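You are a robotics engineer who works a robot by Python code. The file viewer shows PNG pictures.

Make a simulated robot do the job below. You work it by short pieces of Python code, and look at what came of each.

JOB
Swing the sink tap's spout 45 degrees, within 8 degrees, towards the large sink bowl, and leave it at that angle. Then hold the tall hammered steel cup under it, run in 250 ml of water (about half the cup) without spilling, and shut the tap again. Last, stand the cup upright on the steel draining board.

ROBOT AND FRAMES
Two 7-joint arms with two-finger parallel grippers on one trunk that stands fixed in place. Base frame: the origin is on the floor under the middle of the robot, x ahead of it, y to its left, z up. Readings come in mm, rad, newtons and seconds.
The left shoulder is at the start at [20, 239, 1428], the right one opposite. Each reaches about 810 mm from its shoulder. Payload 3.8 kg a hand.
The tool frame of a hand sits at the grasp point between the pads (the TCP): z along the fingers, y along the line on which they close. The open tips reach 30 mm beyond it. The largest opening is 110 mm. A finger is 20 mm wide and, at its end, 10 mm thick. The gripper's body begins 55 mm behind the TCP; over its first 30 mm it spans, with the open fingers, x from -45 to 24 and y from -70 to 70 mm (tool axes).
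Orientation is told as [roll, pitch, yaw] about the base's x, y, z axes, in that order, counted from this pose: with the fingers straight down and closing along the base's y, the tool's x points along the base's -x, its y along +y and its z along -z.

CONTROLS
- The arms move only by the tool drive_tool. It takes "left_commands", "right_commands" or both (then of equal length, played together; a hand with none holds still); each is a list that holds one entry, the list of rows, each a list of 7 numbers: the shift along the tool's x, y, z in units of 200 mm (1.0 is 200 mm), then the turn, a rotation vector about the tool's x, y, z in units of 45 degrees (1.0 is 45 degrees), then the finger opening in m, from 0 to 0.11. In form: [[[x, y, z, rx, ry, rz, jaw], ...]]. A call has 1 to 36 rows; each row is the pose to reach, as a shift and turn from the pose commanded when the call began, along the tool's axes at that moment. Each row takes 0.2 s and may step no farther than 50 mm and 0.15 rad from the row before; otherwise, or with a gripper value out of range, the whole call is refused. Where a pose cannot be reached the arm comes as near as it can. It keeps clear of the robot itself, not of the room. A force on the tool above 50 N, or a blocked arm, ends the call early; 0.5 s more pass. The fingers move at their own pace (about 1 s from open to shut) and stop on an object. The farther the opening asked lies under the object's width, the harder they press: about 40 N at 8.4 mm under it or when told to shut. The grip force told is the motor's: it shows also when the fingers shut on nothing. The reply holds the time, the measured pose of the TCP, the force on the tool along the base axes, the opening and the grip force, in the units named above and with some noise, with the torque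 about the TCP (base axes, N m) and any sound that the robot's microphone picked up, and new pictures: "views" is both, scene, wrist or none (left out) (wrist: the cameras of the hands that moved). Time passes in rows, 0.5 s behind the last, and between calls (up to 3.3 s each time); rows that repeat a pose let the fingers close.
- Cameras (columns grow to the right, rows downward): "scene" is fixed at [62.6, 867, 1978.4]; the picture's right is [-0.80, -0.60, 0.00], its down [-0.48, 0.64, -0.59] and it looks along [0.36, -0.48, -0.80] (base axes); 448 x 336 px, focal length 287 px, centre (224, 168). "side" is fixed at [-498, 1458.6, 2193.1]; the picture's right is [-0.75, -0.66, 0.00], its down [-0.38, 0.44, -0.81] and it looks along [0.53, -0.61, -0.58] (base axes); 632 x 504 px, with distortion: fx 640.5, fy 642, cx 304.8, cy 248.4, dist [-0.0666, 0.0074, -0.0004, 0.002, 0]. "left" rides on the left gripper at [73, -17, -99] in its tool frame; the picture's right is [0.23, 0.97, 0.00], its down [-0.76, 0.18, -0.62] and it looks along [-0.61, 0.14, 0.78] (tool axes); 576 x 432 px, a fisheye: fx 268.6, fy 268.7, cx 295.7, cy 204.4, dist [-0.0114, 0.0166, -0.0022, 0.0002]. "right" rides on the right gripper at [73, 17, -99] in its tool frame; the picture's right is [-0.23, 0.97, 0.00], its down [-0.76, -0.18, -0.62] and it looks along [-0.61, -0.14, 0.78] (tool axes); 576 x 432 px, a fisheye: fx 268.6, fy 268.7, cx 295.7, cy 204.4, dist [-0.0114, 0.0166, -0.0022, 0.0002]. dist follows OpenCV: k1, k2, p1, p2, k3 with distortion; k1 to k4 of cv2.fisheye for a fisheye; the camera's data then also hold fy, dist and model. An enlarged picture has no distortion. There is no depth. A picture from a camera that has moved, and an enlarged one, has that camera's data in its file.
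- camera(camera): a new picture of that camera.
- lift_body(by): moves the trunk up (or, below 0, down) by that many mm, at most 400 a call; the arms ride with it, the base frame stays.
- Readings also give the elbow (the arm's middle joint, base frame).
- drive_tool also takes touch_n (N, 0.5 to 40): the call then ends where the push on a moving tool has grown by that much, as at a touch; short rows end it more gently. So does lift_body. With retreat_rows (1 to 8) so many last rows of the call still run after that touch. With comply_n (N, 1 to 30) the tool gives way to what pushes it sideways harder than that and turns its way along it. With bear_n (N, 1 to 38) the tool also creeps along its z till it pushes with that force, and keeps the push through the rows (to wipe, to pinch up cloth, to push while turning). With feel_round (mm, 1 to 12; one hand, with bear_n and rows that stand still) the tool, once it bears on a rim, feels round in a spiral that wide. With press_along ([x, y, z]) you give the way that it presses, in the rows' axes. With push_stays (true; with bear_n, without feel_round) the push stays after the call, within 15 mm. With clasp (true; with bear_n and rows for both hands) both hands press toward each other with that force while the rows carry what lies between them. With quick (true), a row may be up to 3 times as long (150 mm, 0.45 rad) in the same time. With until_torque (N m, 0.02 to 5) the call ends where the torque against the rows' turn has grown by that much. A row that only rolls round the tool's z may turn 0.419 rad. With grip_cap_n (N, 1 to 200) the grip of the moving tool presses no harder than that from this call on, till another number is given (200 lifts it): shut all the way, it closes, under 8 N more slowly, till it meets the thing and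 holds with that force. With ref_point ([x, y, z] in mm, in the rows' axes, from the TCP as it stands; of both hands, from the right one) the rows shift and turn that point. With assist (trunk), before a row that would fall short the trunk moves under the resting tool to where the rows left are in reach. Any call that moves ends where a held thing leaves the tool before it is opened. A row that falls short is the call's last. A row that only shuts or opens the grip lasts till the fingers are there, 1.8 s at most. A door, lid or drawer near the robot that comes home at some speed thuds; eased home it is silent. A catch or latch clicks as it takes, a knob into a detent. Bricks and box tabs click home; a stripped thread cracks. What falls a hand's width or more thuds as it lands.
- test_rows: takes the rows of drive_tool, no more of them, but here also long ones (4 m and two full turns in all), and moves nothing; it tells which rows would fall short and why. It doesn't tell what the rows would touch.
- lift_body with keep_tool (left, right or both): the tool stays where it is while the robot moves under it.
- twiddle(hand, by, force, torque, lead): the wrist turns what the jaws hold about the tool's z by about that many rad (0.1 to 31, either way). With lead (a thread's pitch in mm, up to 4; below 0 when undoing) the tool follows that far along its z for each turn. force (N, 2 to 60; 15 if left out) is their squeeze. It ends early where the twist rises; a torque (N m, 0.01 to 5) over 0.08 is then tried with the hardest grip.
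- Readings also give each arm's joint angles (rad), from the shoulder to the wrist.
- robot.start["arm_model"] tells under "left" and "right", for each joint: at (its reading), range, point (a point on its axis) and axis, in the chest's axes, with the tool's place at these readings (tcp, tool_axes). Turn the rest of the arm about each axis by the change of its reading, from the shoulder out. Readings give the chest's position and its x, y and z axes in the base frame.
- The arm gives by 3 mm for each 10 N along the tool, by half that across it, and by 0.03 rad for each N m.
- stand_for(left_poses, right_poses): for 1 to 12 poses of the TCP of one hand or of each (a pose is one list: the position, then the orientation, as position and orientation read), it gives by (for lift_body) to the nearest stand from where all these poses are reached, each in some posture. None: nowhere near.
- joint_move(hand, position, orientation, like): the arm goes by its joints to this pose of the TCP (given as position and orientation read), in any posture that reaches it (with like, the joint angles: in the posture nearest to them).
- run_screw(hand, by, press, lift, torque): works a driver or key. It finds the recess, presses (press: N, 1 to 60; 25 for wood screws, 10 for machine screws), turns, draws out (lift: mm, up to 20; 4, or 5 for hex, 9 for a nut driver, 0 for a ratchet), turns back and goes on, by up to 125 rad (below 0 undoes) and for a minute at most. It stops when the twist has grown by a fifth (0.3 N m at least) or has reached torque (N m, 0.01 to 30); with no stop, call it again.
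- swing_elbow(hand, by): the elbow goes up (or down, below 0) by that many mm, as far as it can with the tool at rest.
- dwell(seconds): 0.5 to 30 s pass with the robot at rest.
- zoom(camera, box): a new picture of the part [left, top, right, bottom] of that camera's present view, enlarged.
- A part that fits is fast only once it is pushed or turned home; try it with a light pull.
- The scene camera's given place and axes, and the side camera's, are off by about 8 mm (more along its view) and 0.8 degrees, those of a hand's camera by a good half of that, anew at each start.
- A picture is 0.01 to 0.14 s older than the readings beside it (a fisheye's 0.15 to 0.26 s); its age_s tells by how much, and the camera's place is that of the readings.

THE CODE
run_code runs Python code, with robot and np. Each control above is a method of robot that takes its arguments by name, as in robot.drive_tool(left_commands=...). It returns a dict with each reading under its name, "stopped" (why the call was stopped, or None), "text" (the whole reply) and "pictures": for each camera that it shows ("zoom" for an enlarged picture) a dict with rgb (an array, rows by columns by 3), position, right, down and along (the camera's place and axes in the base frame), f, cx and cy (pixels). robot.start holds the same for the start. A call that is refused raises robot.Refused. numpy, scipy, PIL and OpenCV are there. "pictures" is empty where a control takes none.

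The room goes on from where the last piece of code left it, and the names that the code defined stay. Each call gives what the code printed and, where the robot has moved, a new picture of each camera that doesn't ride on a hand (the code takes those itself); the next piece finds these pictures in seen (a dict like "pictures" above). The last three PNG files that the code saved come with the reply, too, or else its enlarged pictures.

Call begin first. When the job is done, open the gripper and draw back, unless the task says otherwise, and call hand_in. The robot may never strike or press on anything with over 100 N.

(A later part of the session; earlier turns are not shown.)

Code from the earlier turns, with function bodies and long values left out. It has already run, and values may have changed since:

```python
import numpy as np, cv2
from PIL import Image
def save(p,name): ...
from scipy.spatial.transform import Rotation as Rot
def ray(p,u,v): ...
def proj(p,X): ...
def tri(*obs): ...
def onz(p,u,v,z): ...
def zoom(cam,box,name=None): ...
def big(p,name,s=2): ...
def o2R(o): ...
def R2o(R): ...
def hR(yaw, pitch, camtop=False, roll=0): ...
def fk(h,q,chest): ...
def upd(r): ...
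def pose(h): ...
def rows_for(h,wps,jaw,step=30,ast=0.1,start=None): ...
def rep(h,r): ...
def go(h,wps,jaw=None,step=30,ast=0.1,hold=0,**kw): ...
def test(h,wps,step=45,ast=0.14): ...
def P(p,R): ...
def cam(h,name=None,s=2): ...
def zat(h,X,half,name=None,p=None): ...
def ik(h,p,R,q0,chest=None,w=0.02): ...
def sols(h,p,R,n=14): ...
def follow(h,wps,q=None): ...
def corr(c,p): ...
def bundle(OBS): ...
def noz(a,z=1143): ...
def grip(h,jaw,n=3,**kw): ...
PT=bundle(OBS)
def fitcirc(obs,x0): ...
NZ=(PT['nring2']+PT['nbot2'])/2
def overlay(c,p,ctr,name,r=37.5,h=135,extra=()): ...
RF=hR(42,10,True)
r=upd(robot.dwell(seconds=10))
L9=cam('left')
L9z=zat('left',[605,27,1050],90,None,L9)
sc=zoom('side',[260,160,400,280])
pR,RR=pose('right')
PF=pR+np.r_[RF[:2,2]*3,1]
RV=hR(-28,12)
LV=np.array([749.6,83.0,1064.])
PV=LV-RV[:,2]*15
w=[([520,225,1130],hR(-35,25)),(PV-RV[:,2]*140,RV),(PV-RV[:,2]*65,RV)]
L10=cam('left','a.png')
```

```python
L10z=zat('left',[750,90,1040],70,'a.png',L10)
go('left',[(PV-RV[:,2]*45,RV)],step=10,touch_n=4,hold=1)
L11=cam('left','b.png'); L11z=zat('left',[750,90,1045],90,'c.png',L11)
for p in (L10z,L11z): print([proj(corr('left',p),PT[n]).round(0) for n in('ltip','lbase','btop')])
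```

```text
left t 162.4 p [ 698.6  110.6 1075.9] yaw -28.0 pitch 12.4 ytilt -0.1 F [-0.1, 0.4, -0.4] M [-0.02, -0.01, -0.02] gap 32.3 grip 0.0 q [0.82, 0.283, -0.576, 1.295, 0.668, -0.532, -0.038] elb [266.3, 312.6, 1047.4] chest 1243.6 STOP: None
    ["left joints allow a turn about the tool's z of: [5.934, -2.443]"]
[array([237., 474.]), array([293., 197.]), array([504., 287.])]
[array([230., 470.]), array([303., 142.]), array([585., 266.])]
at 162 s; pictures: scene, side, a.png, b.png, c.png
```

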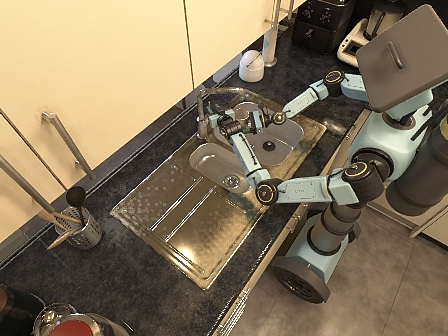

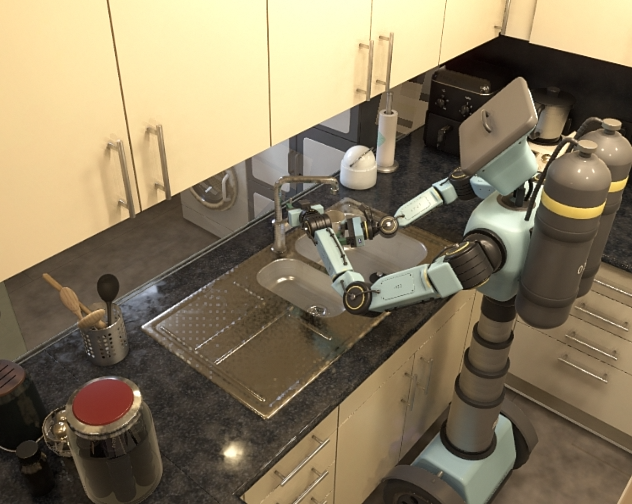

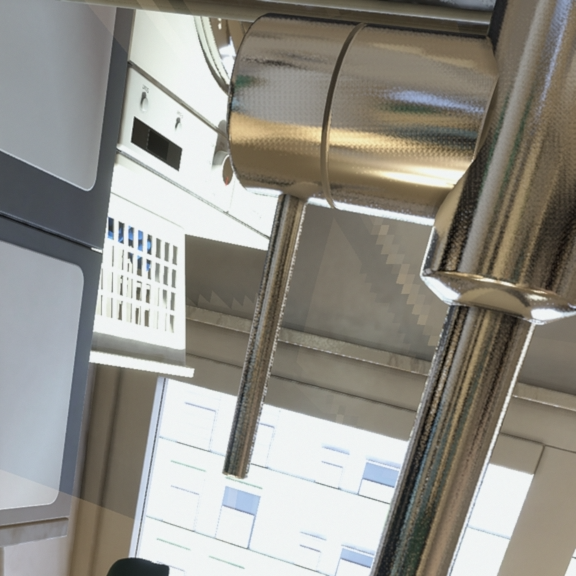

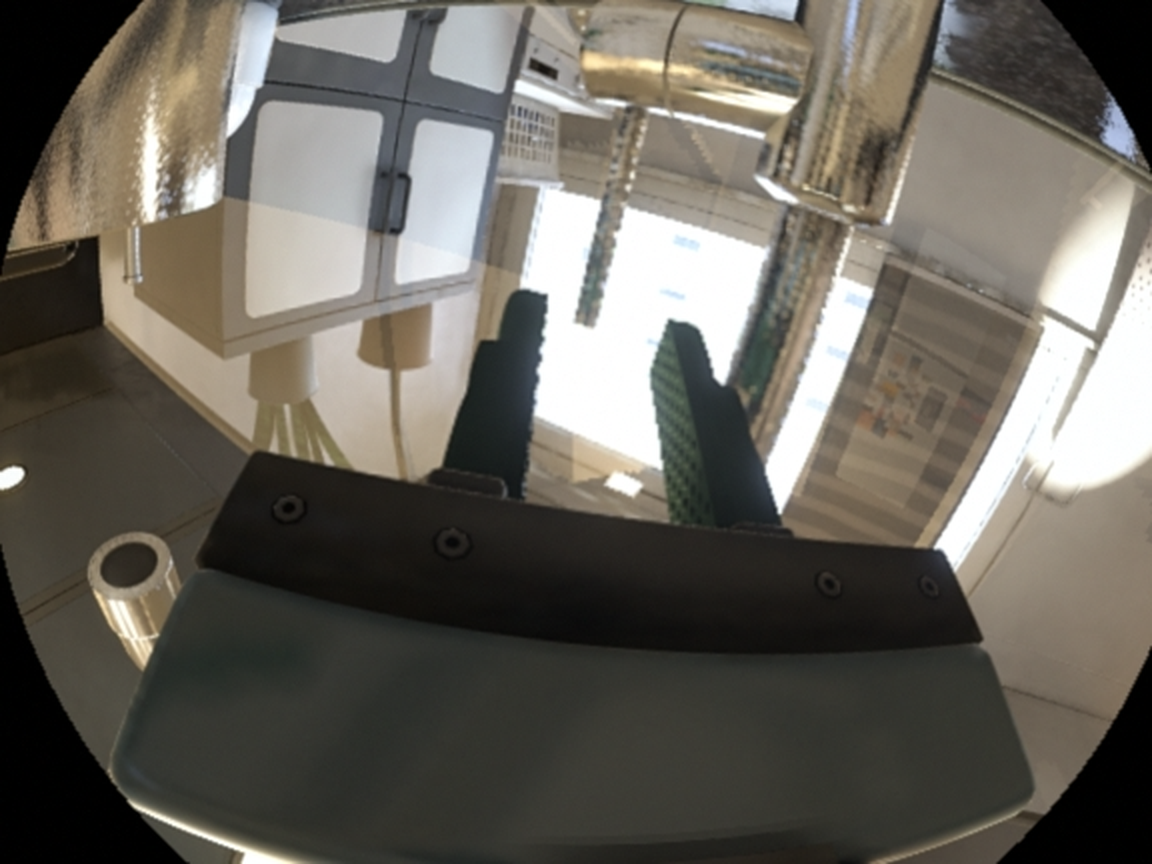

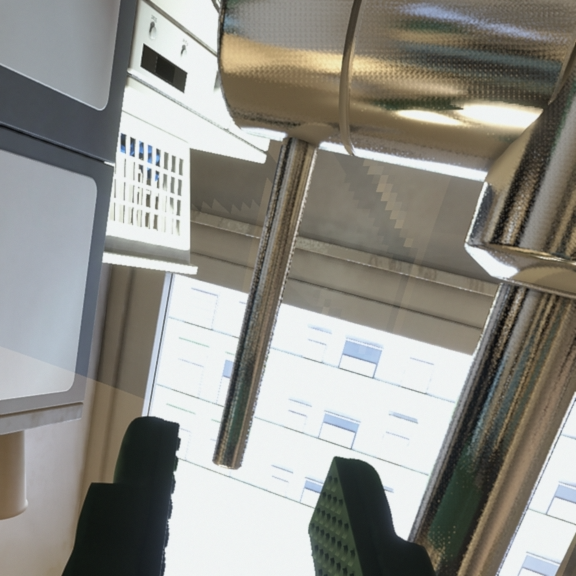

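```python
go('left',[(PV,RV)],step=8,touch_n=3,hold=2)
go('left',[(PV,RV)],hold=1)
def weigh(sec=10,wake=True):
    if wake:
        dz=list((pose('right')[1].T@np.array([0,0,2.]))/200)
        upd(robot.drive_tool(right_commands=[[dz+[0,0,0,0.0],dz+[0,0,0,0.0],[0,0,0,0,0,0,0.0],[0,0,0,0,0,0,0.0]]]))
    r=upd(robot.dwell(seconds=sec)); print('t',r['time_s'],'R',r['right_mean force'],'L',r['left_mean force'],r['right_position'],[l for l in r['text'].split('\n') if 'sound' in l.lower() or 'hear' in l.lower()]); return -r['right_mean force'][2]
W0=weigh(25); print(W0)
L12=cam('left','a.png')
sc=zoom('side',[260,160,380,280],'b.png')
sc2=zoom('scene',[185,80,285,160],'c.png')
```

```text
left t 164.7 p [ 736.4   90.1 1067. ] yaw -28.0 pitch 11.7 ytilt -0.3 F [0.9, -0.6, 0.3] M [0.0, -0.03, 0.03] gap 32.3 grip 0.0 q [0.953, 0.192, -0.656, 0.997, 0.819, -0.389, -0.178] elb [292.8, 283.0, 1080.6] chest 1243.6 STOP: None
    ["left joints allow a turn about the tool's z of: [6.109, -3.142]"]
left t 165.2 p [ 736.5   90.1 1067.1] yaw -27.9 pitch 12.2 ytilt -0.1 F [-0.6, -0.3, 0.5] M [0.01, 0.01, 0.0] gap 32.3 grip 0.1 q [0.955, 0.192, -0.656, 0.998, 0.812, -0.4, -0.175] elb [296.4, 283.8, 1075.5] chest 1243.6 STOP: None
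    ["left joints allow a turn about the tool's z of: [6.109, -3.142]"]
t 191.1 R [-0.04, 0.08, -1.54] L [0.01, -0.05, -0.02] [605.9, 28.0, 963.5] []
1.54
at 191 s; pictures: scene, side, a.png, b.png, c.png
```

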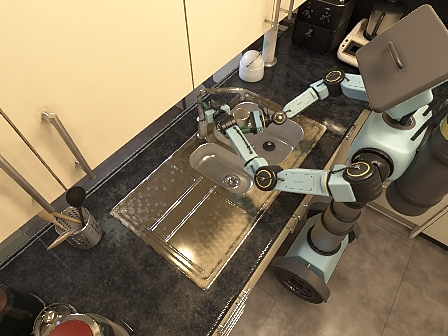

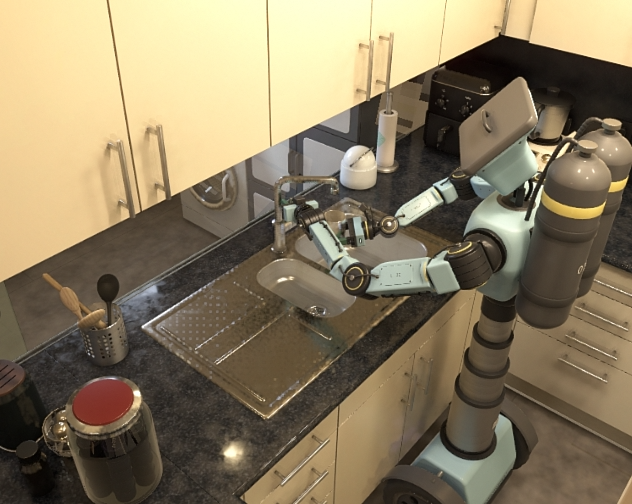

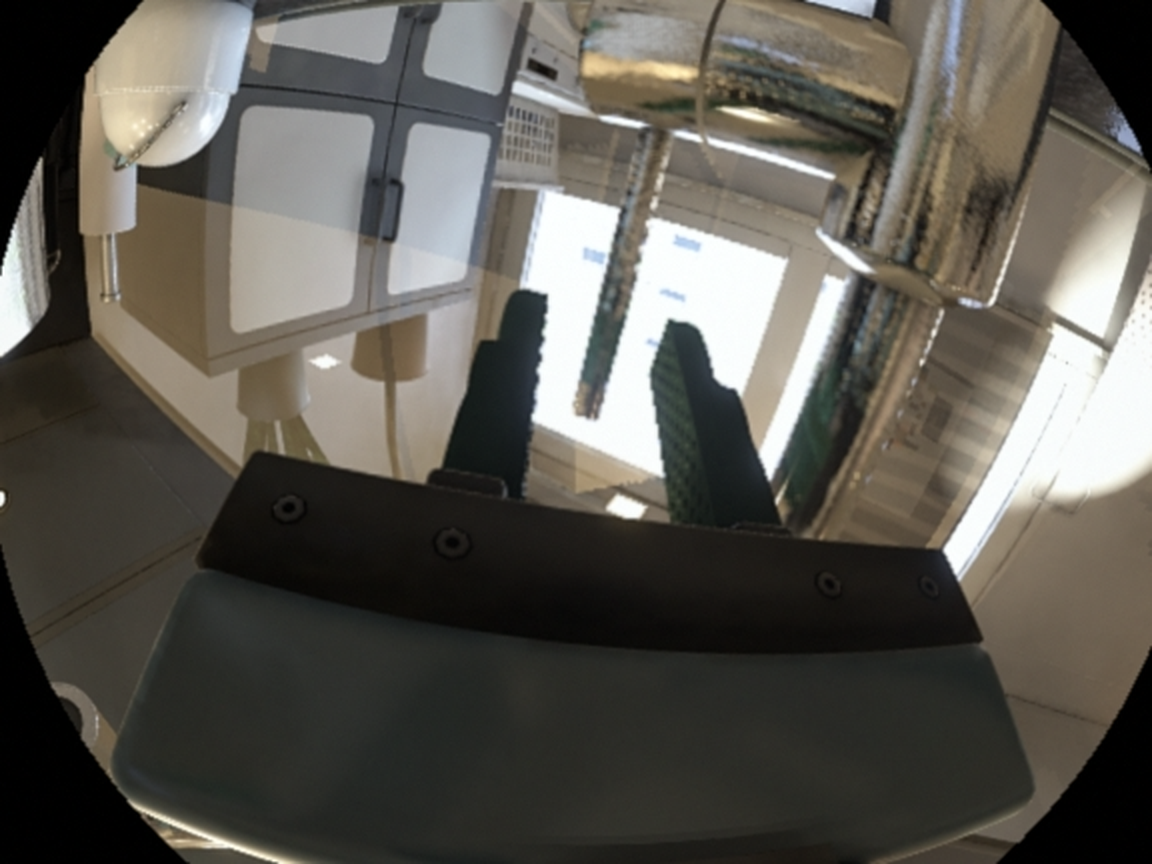

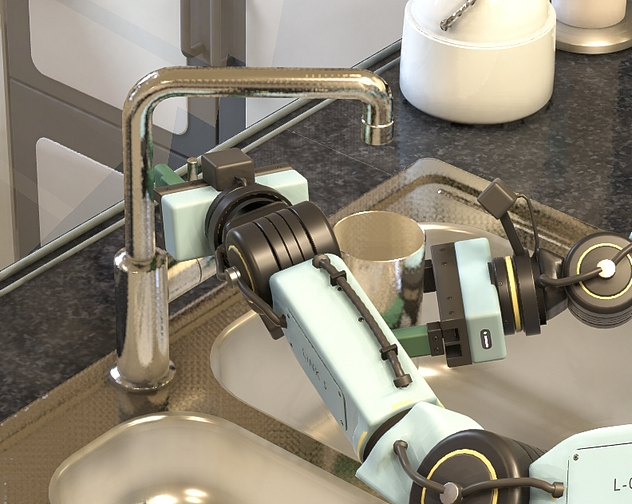

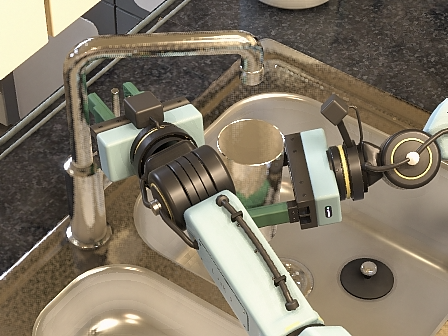

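```python
r=grip('left',0.0,n=6,grip_cap_n=15)
pV0,RV0=pose('left')
def nudge(d,hold=4,**kw):
    t=list(RV0.T@np.array(d,float)/200)+[0,0,0,0.0]
    r=upd(robot.drive_tool(left_commands=[[t]*(1+hold)],**kw))
    print(d,'t',r['time_s'],'dp',(np.array(r['left_position'])-pV0).round(1),'F',r.get('left_mean force'),'M',r['left_moment'],'gap',r['left_finger_gap'],'R',r.get('right_mean force'),r['stopped'],[l for l in r['text'].split('\n') if not l.startswith(('left','right','time_s','chest','trunk travel'))]); return r
nudge([-3,0,0],touch_n=10)
a=zoom('left',[230,10,400,230],'a.png')
nudge([3,0,0],touch_n=10)
b=zoom('left',[230,10,400,230],'b.png')
sc2=zoom('scene',[185,80,285,160],'c.png')
```

```text
left t 194.1 p [ 736.8   91.  1067.3] yaw -28.1 pitch 12.0 ytilt 0.1 F [-0.7, 0.7, 0.2] M [-0.06, -0.06, 0.02] gap 8.3 grip 16.0 q [0.955, 0.19, -0.656, 0.997, 0.81, -0.396, -0.175] elb [296.4, 283.8, 1075.5] chest 1243.6 STOP: None
    ["left joints allow a turn about the tool's z of: [6.109, -3.142]"]
   mean [-0.38, -0.28, 0.15]
[-3, 0, 0] t 195.3 dp [-2.5 -1.2 -0.5] F [3.48, -1.94, -0.07] M [0.07, -0.16, -0.04] gap 8.3 R [0.08, 0.06, -1.55] None []
[3, 0, 0] t 196.5 dp [ 0.3 -2.3 -1. ] F [-1.85, -2.18, -0.01] M [0.15, 0.12, -0.02] gap 8.3 R [0.14, -0.05, -1.44] None []
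at 197 s; pictures: scene, side, a.png, b.png, c.png
```

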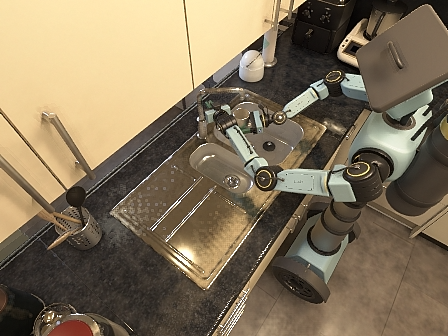

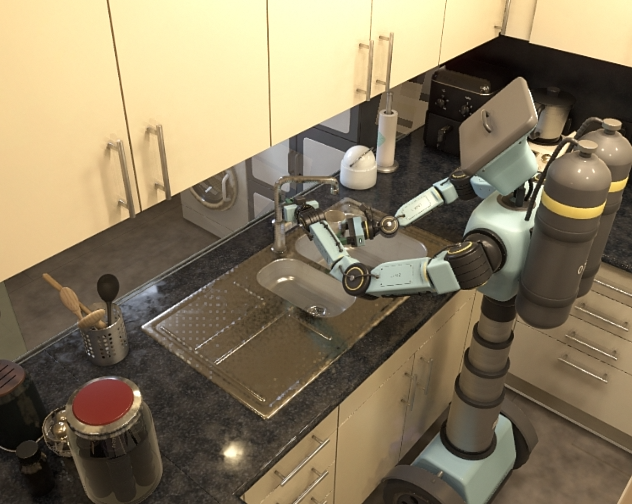

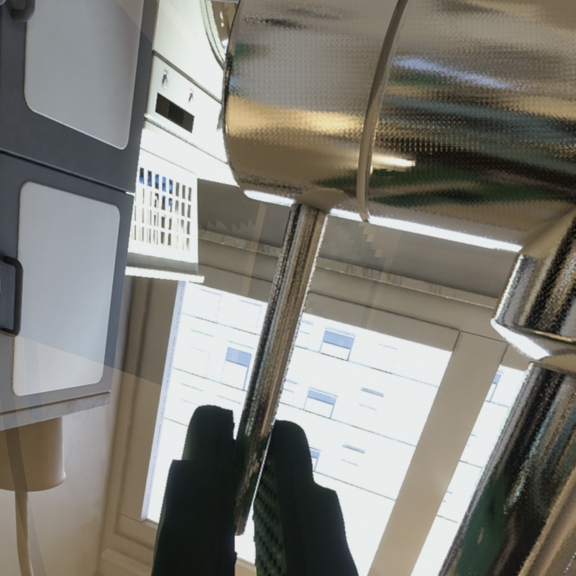

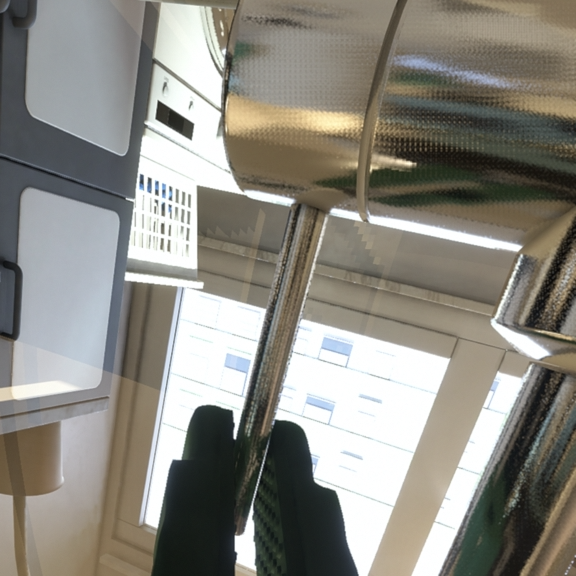

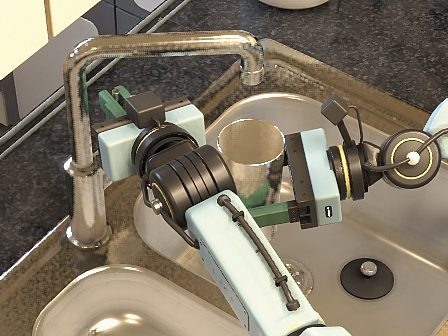

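```python
PIV=np.array([749.6,83.0,984.]); TH=[0.0]
pVn=np.array([736.6,90.0,1067.1]); RVn=RV
def lrow(dth):
    Q=Rot.from_euler('y',-dth,degrees=True).as_matrix()
    p=PIV+Q@(pVn-PIV); R=Q@RVn
    return [float(x) for x in list(RVn.T@(p-pVn)/200)+list(Rot.from_matrix(RVn.T@R).as_rotvec()/(np.pi/4))+[0.0]]
def extra(r): return [l for l in r['text'].split('\n') if not l.startswith(('left','right','time_s','chest','trunk travel'))]
def lever(seq,**kw):
    rows=[lrow(t-TH[0]) for t in seq]
    r=upd(robot.drive_tool(left_commands=[rows],**kw)); TH[0]=seq[-1]
    p,R=pose('left'); g=p+R[:,2]*15-PIV
    print('th',seq[-1],'t',r['time_s'],'meas %.1f'%np.degrees(np.arctan2(-g[0],g[2])),'y %.1f'%g[1],'F',r.get('left_mean force') or r['left_contact_force'],'M',r['left_moment'],'gap',r['left_finger_gap'],'R',r.get('right_mean force') or r['right_contact_force'],r['stopped'],extra(r)); return r
r=lever([1.25,2.5,3.75,5,5,5],touch_n=12)
a=zoom('left',[230,10,400,230],'a.png')
sc2=zoom('scene',[185,80,285,160],'b.png')
if r['stopped'] is None: lever([2.5,0,0,0])
else: print(r['text'])
w=weigh(5)
```

```text
th 5 t 197.9 meas 4.6 y 0.4 F [-0.56, -2.21, 0.94] M [-0.04, 0.07, -0.03] gap 8.3 R [-0.14, 0.2, -1.95] None []
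th 0 t 199.2 meas 0.2 y 0.3 F [0.69, -3.34, 0.04] M [0.07, -0.1, -0.06] gap 8.3 R [-0.06, 0.12, -1.67] None []
t 205.0 R [-0.02, 0.1, -1.67] L [0.17, -3.54, 0.1] [608.2, 28.9, 962.5] []
at 205 s; pictures: scene, side, a.png, b.png
```

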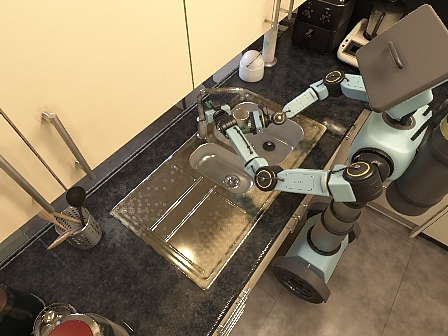

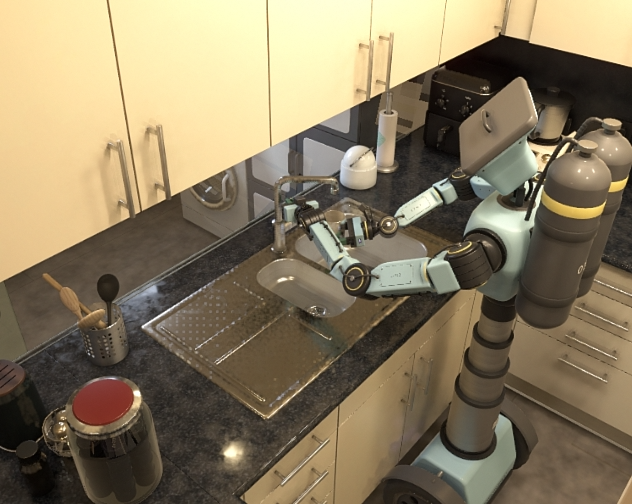

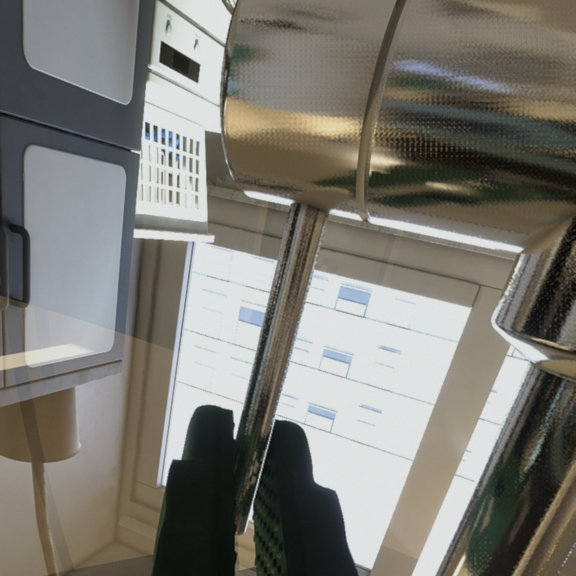

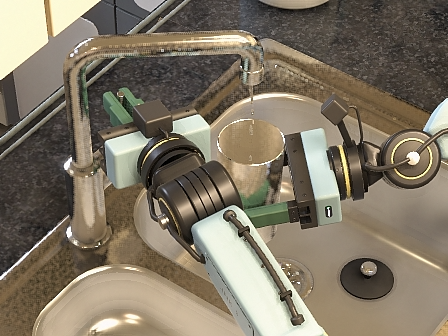

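```python
Image.fromarray(sc2['rgb'][40:280,180:340]).resize((640,960),Image.LANCZOS).save('a.png')
s3=zoom('scene',[220,88,270,142],'b.png')
w=weigh(20); print('ml',(w-1.55)/9.81*1000)
s4=zoom('side',[305,170,365,240],'c.png')
```

```text
t 226.0 R [0.03, 0.01, -1.67] L [0.37, -3.52, 0.03] [608.7, 29.1, 962.8] []
ml 12.23241590214066
at 226 s; pictures: scene, side, a.png, b.png, c.png
```

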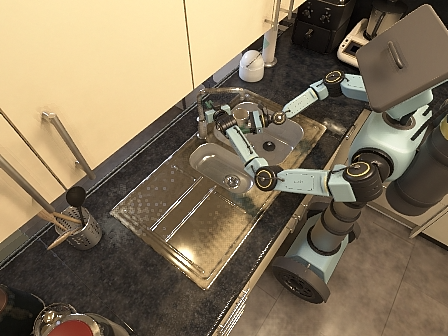

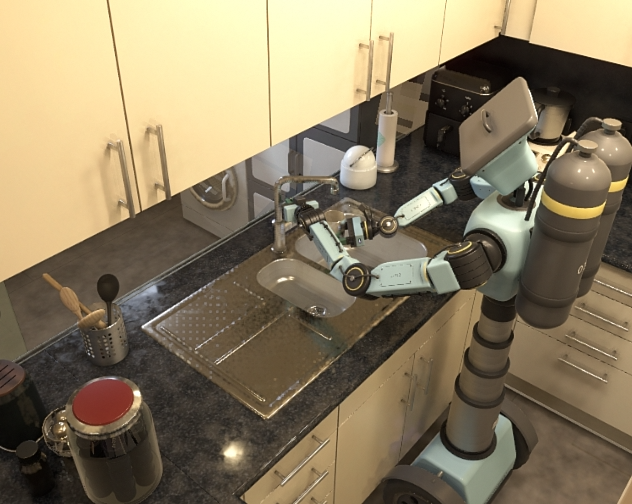

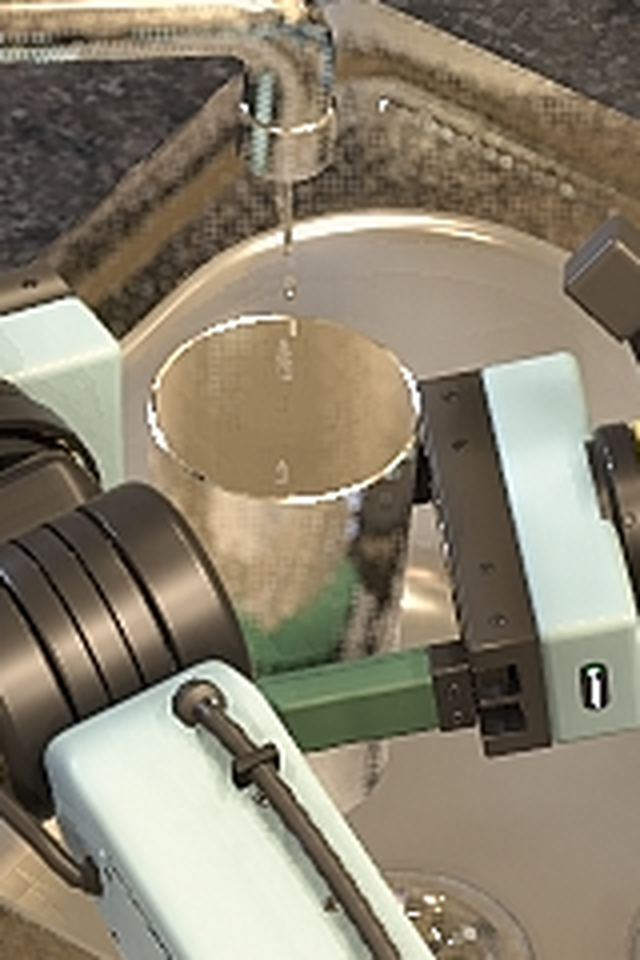

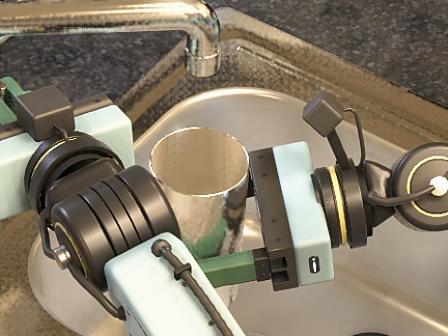

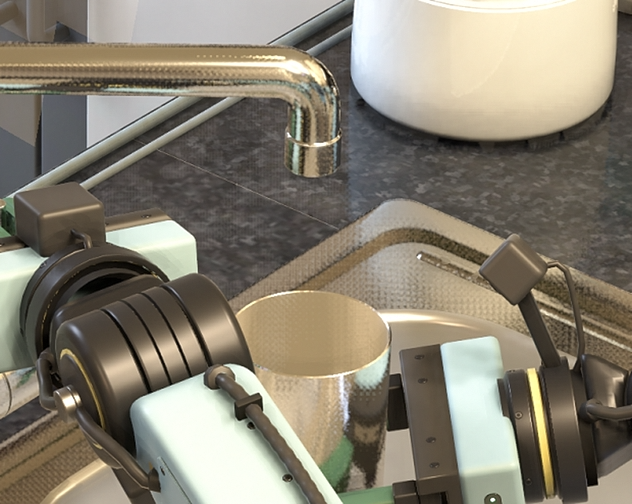

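```python
def ml(f): return (f-1.55)/9.81*1000
r=lever([2,4,6,6]); t0=r['time_s']
try:
    for i in range(8):
        r=upd(robot.dwell(seconds=1)); m=ml(-r['right_mean force'][2]); print(round(r['time_s']-t0,1),round(m),extra(r))
        if i==3: s3=zoom('scene',[220,88,270,142],'a.png')
        if m>190: break
finally:
    r=lever([3,0,0,0])
w=weigh(15); print('ml',ml(w))
s3=zoom('scene',[220,88,270,142],'b.png')
```

```text
th 6 t 227.0 meas 5.6 y 0.0 F [1.4, -4.6, 0.6] M [-0.01, 0.03, -0.12] gap 8.3 R [0.5, -0.7, -1.8] None []
1.0 1 []
2.0 3 []
3.0 41 []
4.0 33 []
5.1 51 []
6.1 38 []
7.1 59 []
8.1 46 []
th 0 t 236.0 meas -0.2 y 0.6 F [-0.81, -6.21, 0.08] M [-0.05, 0.04, -0.13] gap 8.3 R [-0.02, 0.42, -2.3] None []
t 252.0 R [0.03, 0.01, -2.27] L [-0.47, -5.95, 0.24] [608.0, 29.6, 961.9] []
ml 73.39449541284402
at 252 s; pictures: scene, side, a.png, b.png
```

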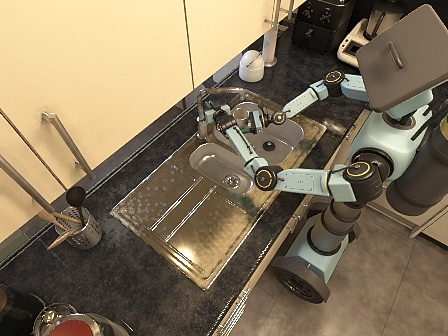

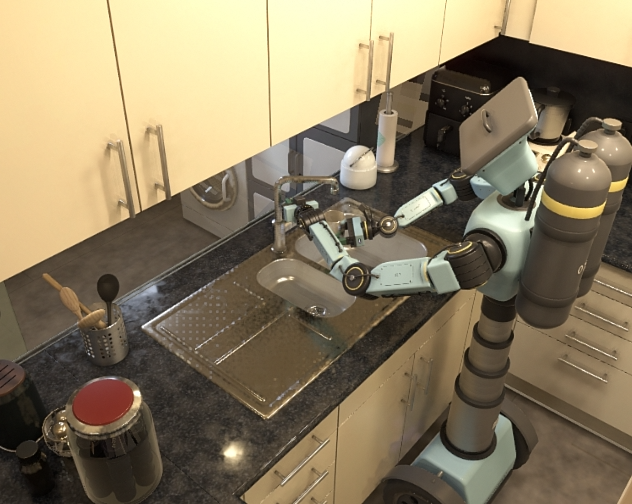

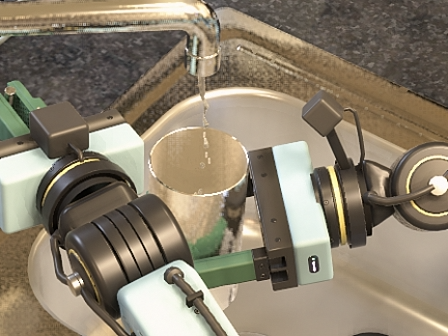

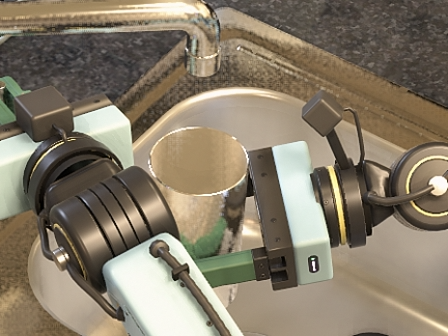

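```python
nudge([0,-1.5,0],hold=3)
r=lever([2,4,6,6]); t0=r['time_s']
try:
    for i in range(10):
        r=upd(robot.dwell(seconds=2)); m=ml(-r['right_mean force'][2]); print(round(r['time_s']-t0,1),round(m),extra(r))
        if i==6: s3=zoom('scene',[220,88,270,142],'a.png')
        if m>205: break
finally:
    r=lever([3,0,0,0])
w=weigh(25); print('ml',ml(w))
s3=zoom('scene',[220,88,270,142],'b.png')
```

```text
[0, -1.5, 0] t 252.9 dp [ 0.3 -0.4 -0.9] F [-0.78, -3.05, 0.44] M [-0.06, 0.0, -0.08] gap 8.3 R [-0.15, 0.21, -2.13] None []
th 6 t 253.8 meas 5.7 y 0.4 F [1.6, -2.1, 0.6] M [-0.13, -0.03, 0.02] gap 8.3 R [-0.5, 0.0, -2.6] None []
2.0 111 []
4.0 84 []
6.0 108 []
8.0 136 []
10.0 156 []
12.0 157 []
14.0 186 []
16.1 207 []
th 0 t 270.9 meas 0.9 y 0.1 F [1.24, -1.64, 0.72] M [0.04, -0.05, -0.06] gap 8.3 R [-0.31, -0.22, -3.64] None []
t 296.8 R [0.0, 0.01, -3.55] L [1.04, -2.28, 0.76] [606.5, 29.0, 962.6] []
ml 203.87359836901118
at 297 s; pictures: scene, side, a.png, b.png
```

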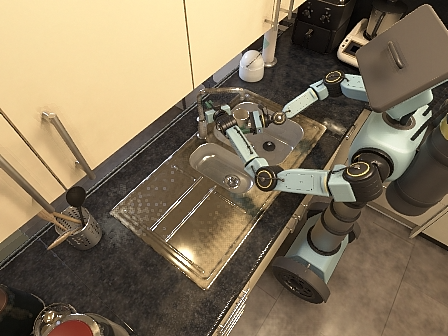

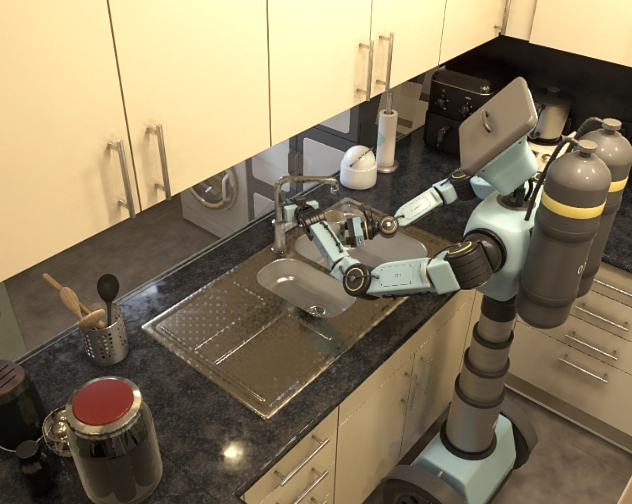

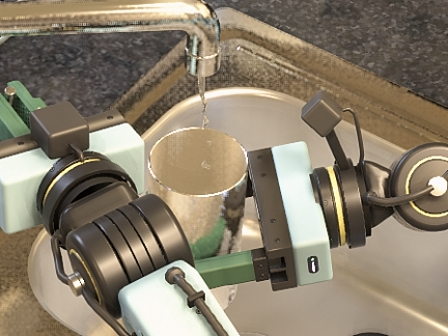

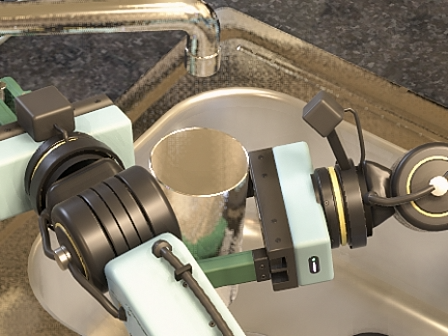

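```python
r=lever([2,4,6,6]); t0=r['time_s']
try:
    r=upd(robot.dwell(seconds=5.0))
finally:
    r=lever([3,0,-0.7,-0.7,-0.7])
w=weigh(30); print('ml',ml(w))
s3=zoom('scene',[220,88,270,142],'b.png')
```

```text
th 6 t 297.9 meas 6.5 y 0.1 F [0.3, 0.2, 1.3] M [0.03, -0.01, -0.05] gap 8.3 R [0.2, 0.4, -2.8] None []
th -0.7 t 303.9 meas 0.6 y 0.7 F [-1.16, -1.11, 0.94] M [-0.05, -0.12, 0.0] gap 8.3 R [0.07, -0.06, -4.13] None []
t 334.8 R [0.02, 0.03, -4.0] L [-1.09, -2.56, 0.02] [607.6, 29.2, 962.3] []
ml 249.74515800203875
at 335 s; pictures: scene, side, b.png
```

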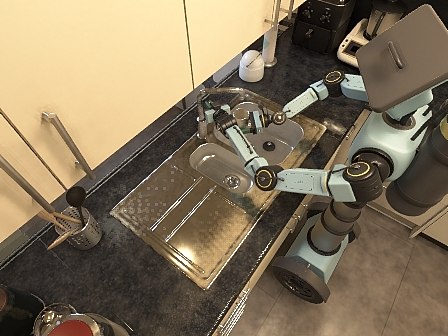

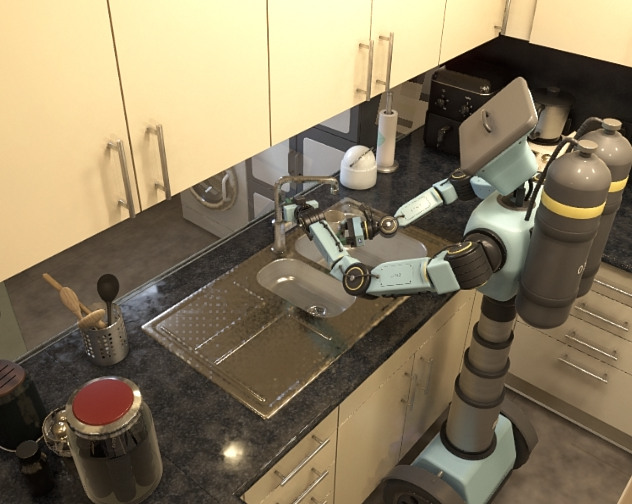

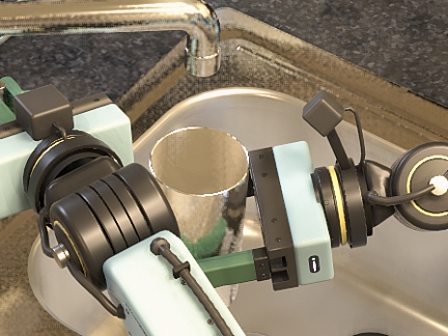

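```python
r=lever([-1.2,-1.7,-1.7,-1.7,-1.7],touch_n=7)
a=zoom('left',[230,10,400,230],'a.png')
if r['stopped'] is None and abs((r.get('left_mean force') or r['left_contact_force'])[0])<4:
    r=lever([-2.2,-2.7,-2.7,-2.7,-2.7],touch_n=7)
b=zoom('left',[230,10,400,230],'b.png')
s3=zoom('scene',[185,80,285,160],'c.png')
```

```text
th -1.7 t 336.0 meas 0.5 y 0.7 F [-4.85, -2.38, 0.93] M [-0.04, -0.15, -0.09] gap 8.3 R [-0.19, 0.24, -3.67] None []
at 336 s; pictures: scene, side, a.png, b.png, c.png
```

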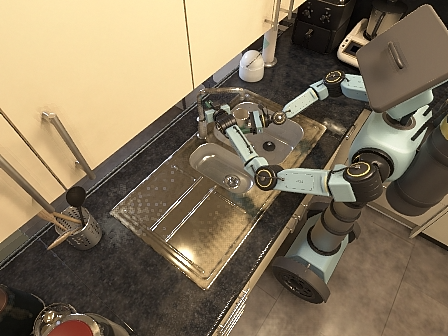

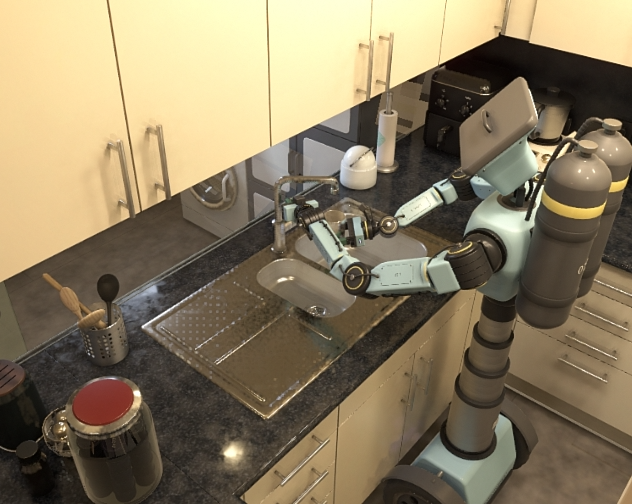

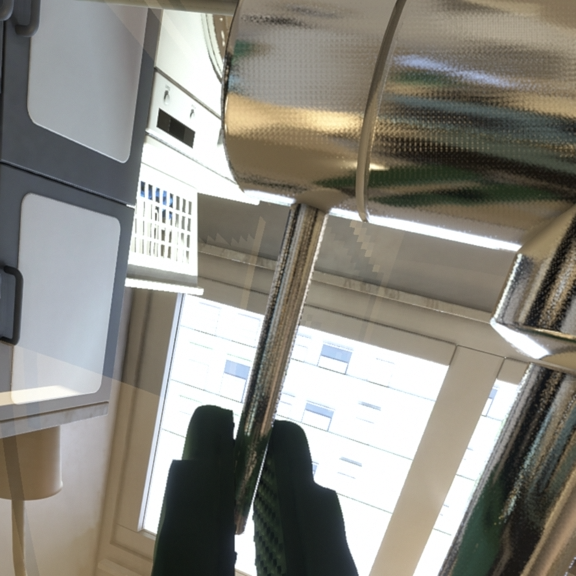

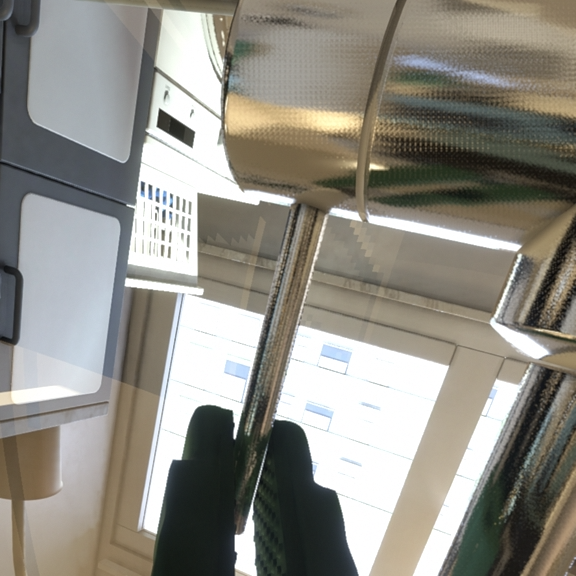

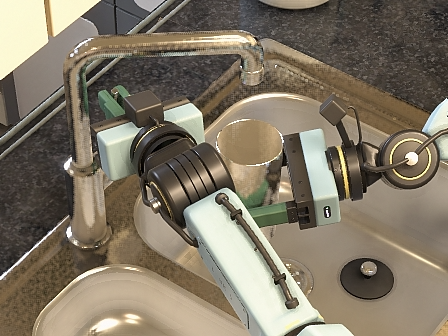

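```python
r=grip('left',0.032,n=4)
go('left',[(PV-RV[:,2]*45,RV)],step=8,touch_n=4,hold=1)
L13=cam('left'); L13z=zat('left',[750,90,1045],90,'a.png',L13)
print([proj(corr('left',L13z),PT[n]).round(0) for n in('ltip','lbase','btop')])
go('left',[(PV-RV[:,2]*140,RV),([520,225,1140],hR(-38,28))],step=20,ast=0.06,hold=1)
w=weigh(30); print('ml',ml(w))
s4=zoom('side',[240,150,380,270],'b.png')
s3=zoom('scene',[220,88,270,142],'c.png')
```

```text
left t 337.6 p [ 738.6   91.2 1065.1] yaw -28.3 pitch 13.0 ytilt -0.1 F [-1.1, -0.2, 0.3] M [0.0, -0.01, 0.01] gap 32.6 grip 0.1 q [0.96, 0.188, -0.649, 0.993, 0.822, -0.421, -0.19] elb [295.6, 284.5, 1077.5] chest 1243.5 STOP: None
    ["left joints allow a turn about the tool's z of: [6.109, -3.142]"]
   mean [-0.08, 0.05, 0.11]
left t 339.9 p [ 699.5  109.6 1078.9] yaw -28.0 pitch 12.8 ytilt -0.8 F [-0.3, 0.0, 0.2] M [0.0, -0.02, 0.01] gap 32.6 grip 0.0 q [0.827, 0.272, -0.565, 1.29, 0.663, -0.553, -0.03] elb [269.9, 312.5, 1048.1] chest 1243.5 STOP: None
    ["left joints allow a turn about the tool's z of: [5.934, -2.443]"]
[array([228., 471.]), array([305., 142.]), array([587., 268.])]
left t 342.6 p [ 517.3  223.6 1138.6] yaw -37.8 pitch 28.0 ytilt 0.2 F [-0.1, 0.4, -0.5] M [0.01, -0.03, -0.02] gap 32.6 grip 0.1 q [0.627, 0.855, -0.375, 2.037, 1.122, -1.044, 0.044] elb [171.5, 474.2, 1080.1] chest 1243.5 STOP: None
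    ["left joints allow a turn about the tool's z of: [3.316, -3.84]"]
t 373.7 R [0.02, 0.01, -4.01] L [0.02, -0.02, 0.01] [608.4, 30.6, 961.6] []
ml 250.76452599388378
at 374 s; pictures: scene, side, a.png, b.png, c.png
```

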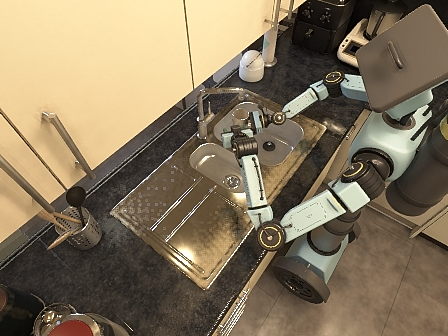

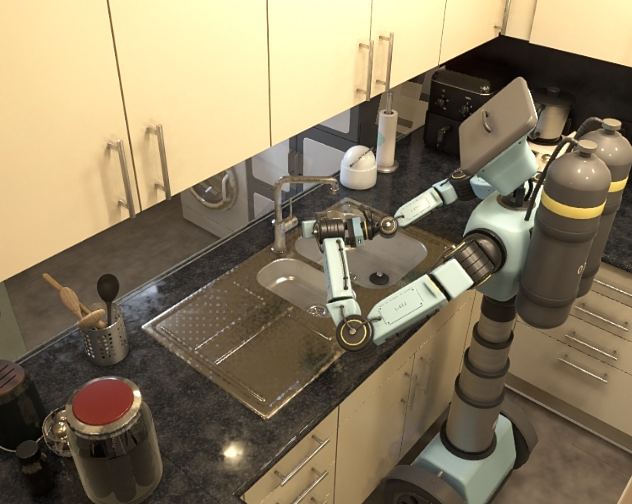

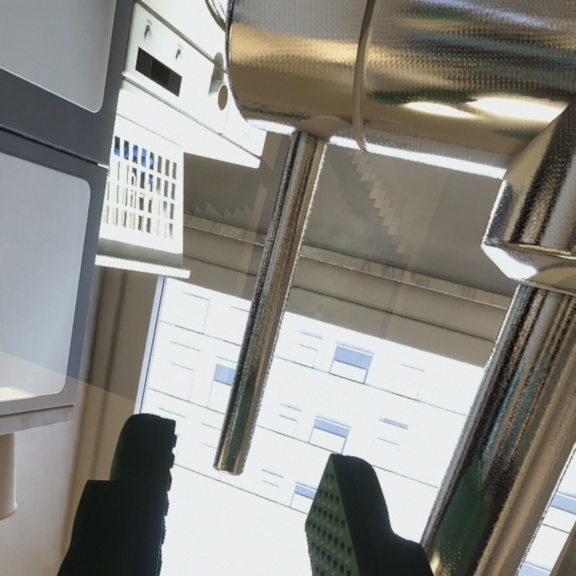

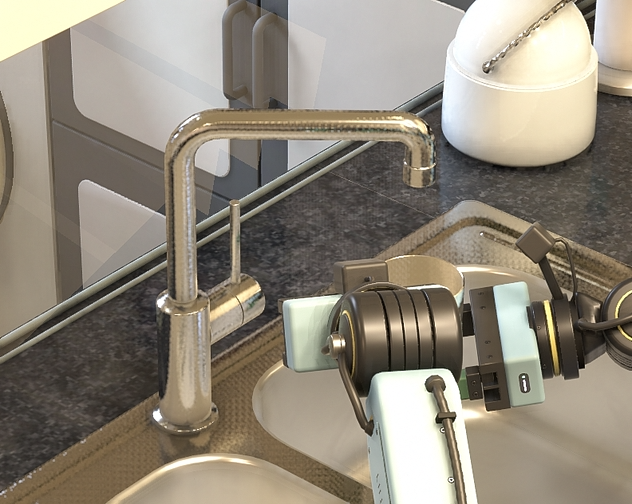

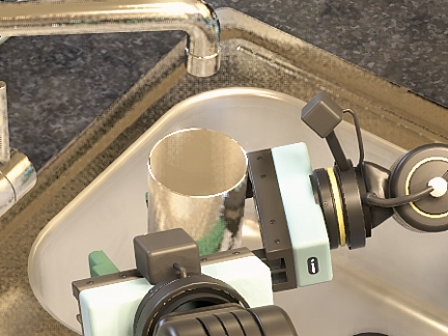

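```python
def smooth(h,wps,n,hold=2,**kw):
    # eased path through waypoints
    p0,R0_=pose(h); P_=[p0]+[np.array(w[0],float) for w in wps]; Rs=[R0_]+[w[1] for w in wps]
    L=[max(np.linalg.norm(P_[i+1]-P_[i]),200*Rot.from_matrix(Rs[i].T@Rs[i+1]).magnitude()) for i in range(len(wps))]; S=np.r_[0,np.cumsum(L)]
    pts=[]
    for k in range(1,n+1):
        s=S[-1]*(1-np.cos(np.pi*k/n))/2; i=min(np.searchsorted(S,s,side='right')-1,len(L)-1); f=(s-S[i])/L[i]
        pts.append((P_[i]+(P_[i+1]-P_[i])*f,Rs[i]@Rot.from_rotvec(Rot.from_matrix(Rs[i].T@Rs[i+1]).as_rotvec()*f).as_matrix()))
    return go(h,pts,step=48,ast=0.145,hold=hold,**kw)
HR2=np.array([430,45,1053.]); RHR2=hR(76,10,True); RHL2=hR(-88,45); HL2=HR2+[0,0,78.8-21.5]
wl=[([440,210,1230],hR(-65,50)),([432,120,1260],hR(-88,72))]
follow('left',wl+[(HL2-RHL2[:,2]*100,RHL2),(HL2,RHL2)]); test('left',wl+[(HL2-RHL2[:,2]*100,RHL2),(HL2,RHL2)])
wr=[([510,25,985],hR(56,10,True)),(HR2,RHR2)]
follow('right',wr); test('right',wr)
go('left',wl[:1],jaw=0.098,step=25,ast=0.07)
smooth('right',wr,28)
R14=cam('right','a.png')
```

```text
[ 440.  210. 1230.] [ 1.11  0.84 -0.48  1.94  1.65 -1.67 -0.16] err 0.0 elb [ 235.  470. 1166.] wr [ 388.  321. 1376.]
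[ 432.  120. 1260.] [ 1.53  0.52 -0.87  1.68  1.74 -1.96 -0.3 ] err 0.0 elb [ 313.  379. 1252.] wr [ 430.  179. 1441.]
[ 427.53223292  115.66760308 1181.01067812] [ 1.09  0.7  -0.67  1.9   1.75 -1.51 -0.45] err 0.0 elb [ 260.  433. 1144.] wr [ 423.  250. 1315.]
[ 430.    45.  1110.3] [ 1.    0.57 -0.81  1.9   1.54 -1.38 -0.43] err 0.0 elb [ 270.  394. 1107.] wr [ 425.  179. 1245.]
16 every row is in reach
[510.  25. 985.] [ 1.26  0.53 -1.87  1.68 -1.02 -0.36 -0.81] err 0.0 elb [ 297. -377. 1146.] wr [ 405. -130. 1018.]
[ 430.   45. 1053.] [ 1.15  0.65 -1.56  1.9  -1.23  0.08 -0.75] err 0.0 elb [ 272. -410. 1132.] wr [ 385. -137. 1086.]
6 every row is in reach
left t 375.9 p [ 438.8  211.8 1231. ] yaw -65.0 pitch 50.2 ytilt 0.1 F [0.4, 0.1, -0.5] M [0.02, 0.04, 0.0] gap 97.8 grip 0.0 q [1.122, 0.845, -0.485, 1.939, 1.663, -1.672, -0.166] elb [234.8, 472.8, 1168.7] chest 1243.5 STOP: None
    ["left joints allow a turn about the tool's z of: [2.793, -3.142]"]
right t 382.0 p [ 431.4   43.9 1054.3] yaw 76.5 pitch 9.8 ytilt -0.1 F [-0.3, 0.4, -3.3] M [0.01, 0.05, 0.01] gap 74.3 grip 32.5 q [1.108, 0.649, -1.499, 1.895, -1.251, 0.124, -0.744] elb [267.1, -409.4, 1128.7] chest 1244.5 STOP: None
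    ["right joints allow a turn about the tool's z of: [6.283, -2.443]"]
at 382 s; pictures: scene, side, a.png
```

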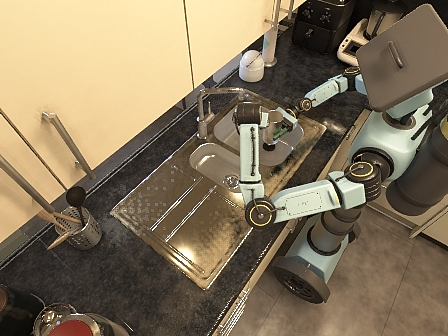

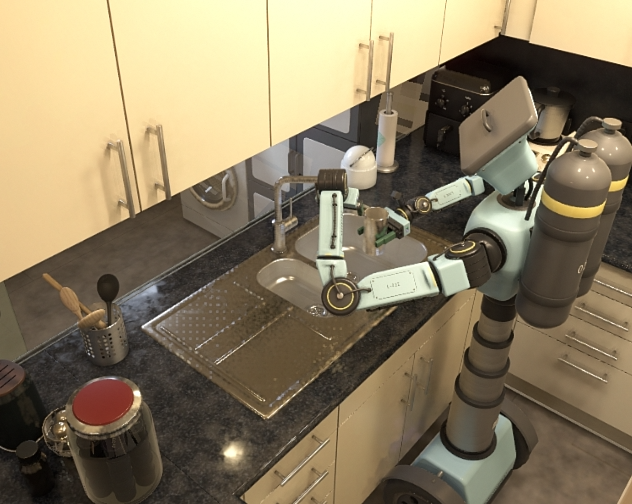

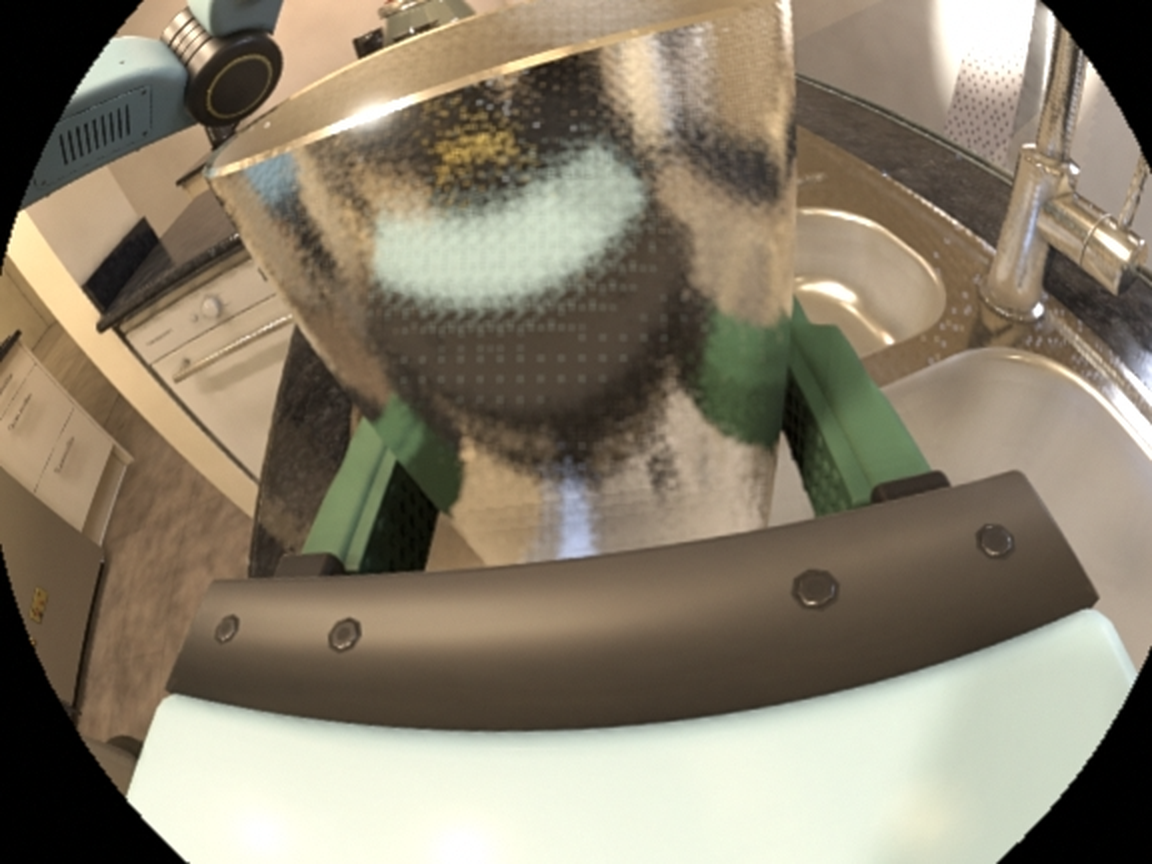

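```python
go('left',[([432,45,1230],hR(-88,62))],step=22,ast=0.07,hold=1)
pR,RR=pose('right')
L14=cam('left'); L14z=zat('left',pR+[0,0,50],85,'a.png',L14)
overlay('left',L14z,pR+[0,0,78.8],'b.png',r=36.5,h=72)
```

```text
left t 384.2 p [ 432.4   44.4 1231.4] yaw -87.9 pitch 61.8 ytilt 0.1 F [-1.3, 0.1, 0.5] M [0.02, -0.01, -0.01] gap 97.8 grip 0.1 q [1.44, 0.428, -0.888, 1.723, 1.672, -1.731, -0.241] elb [324.3, 351.6, 1225.4] chest 1244.0 STOP: None
    ["left joints allow a turn about the tool's z of: [2.618, -3.316]"]
at 384 s; pictures: scene, side, a.png, b.png
```

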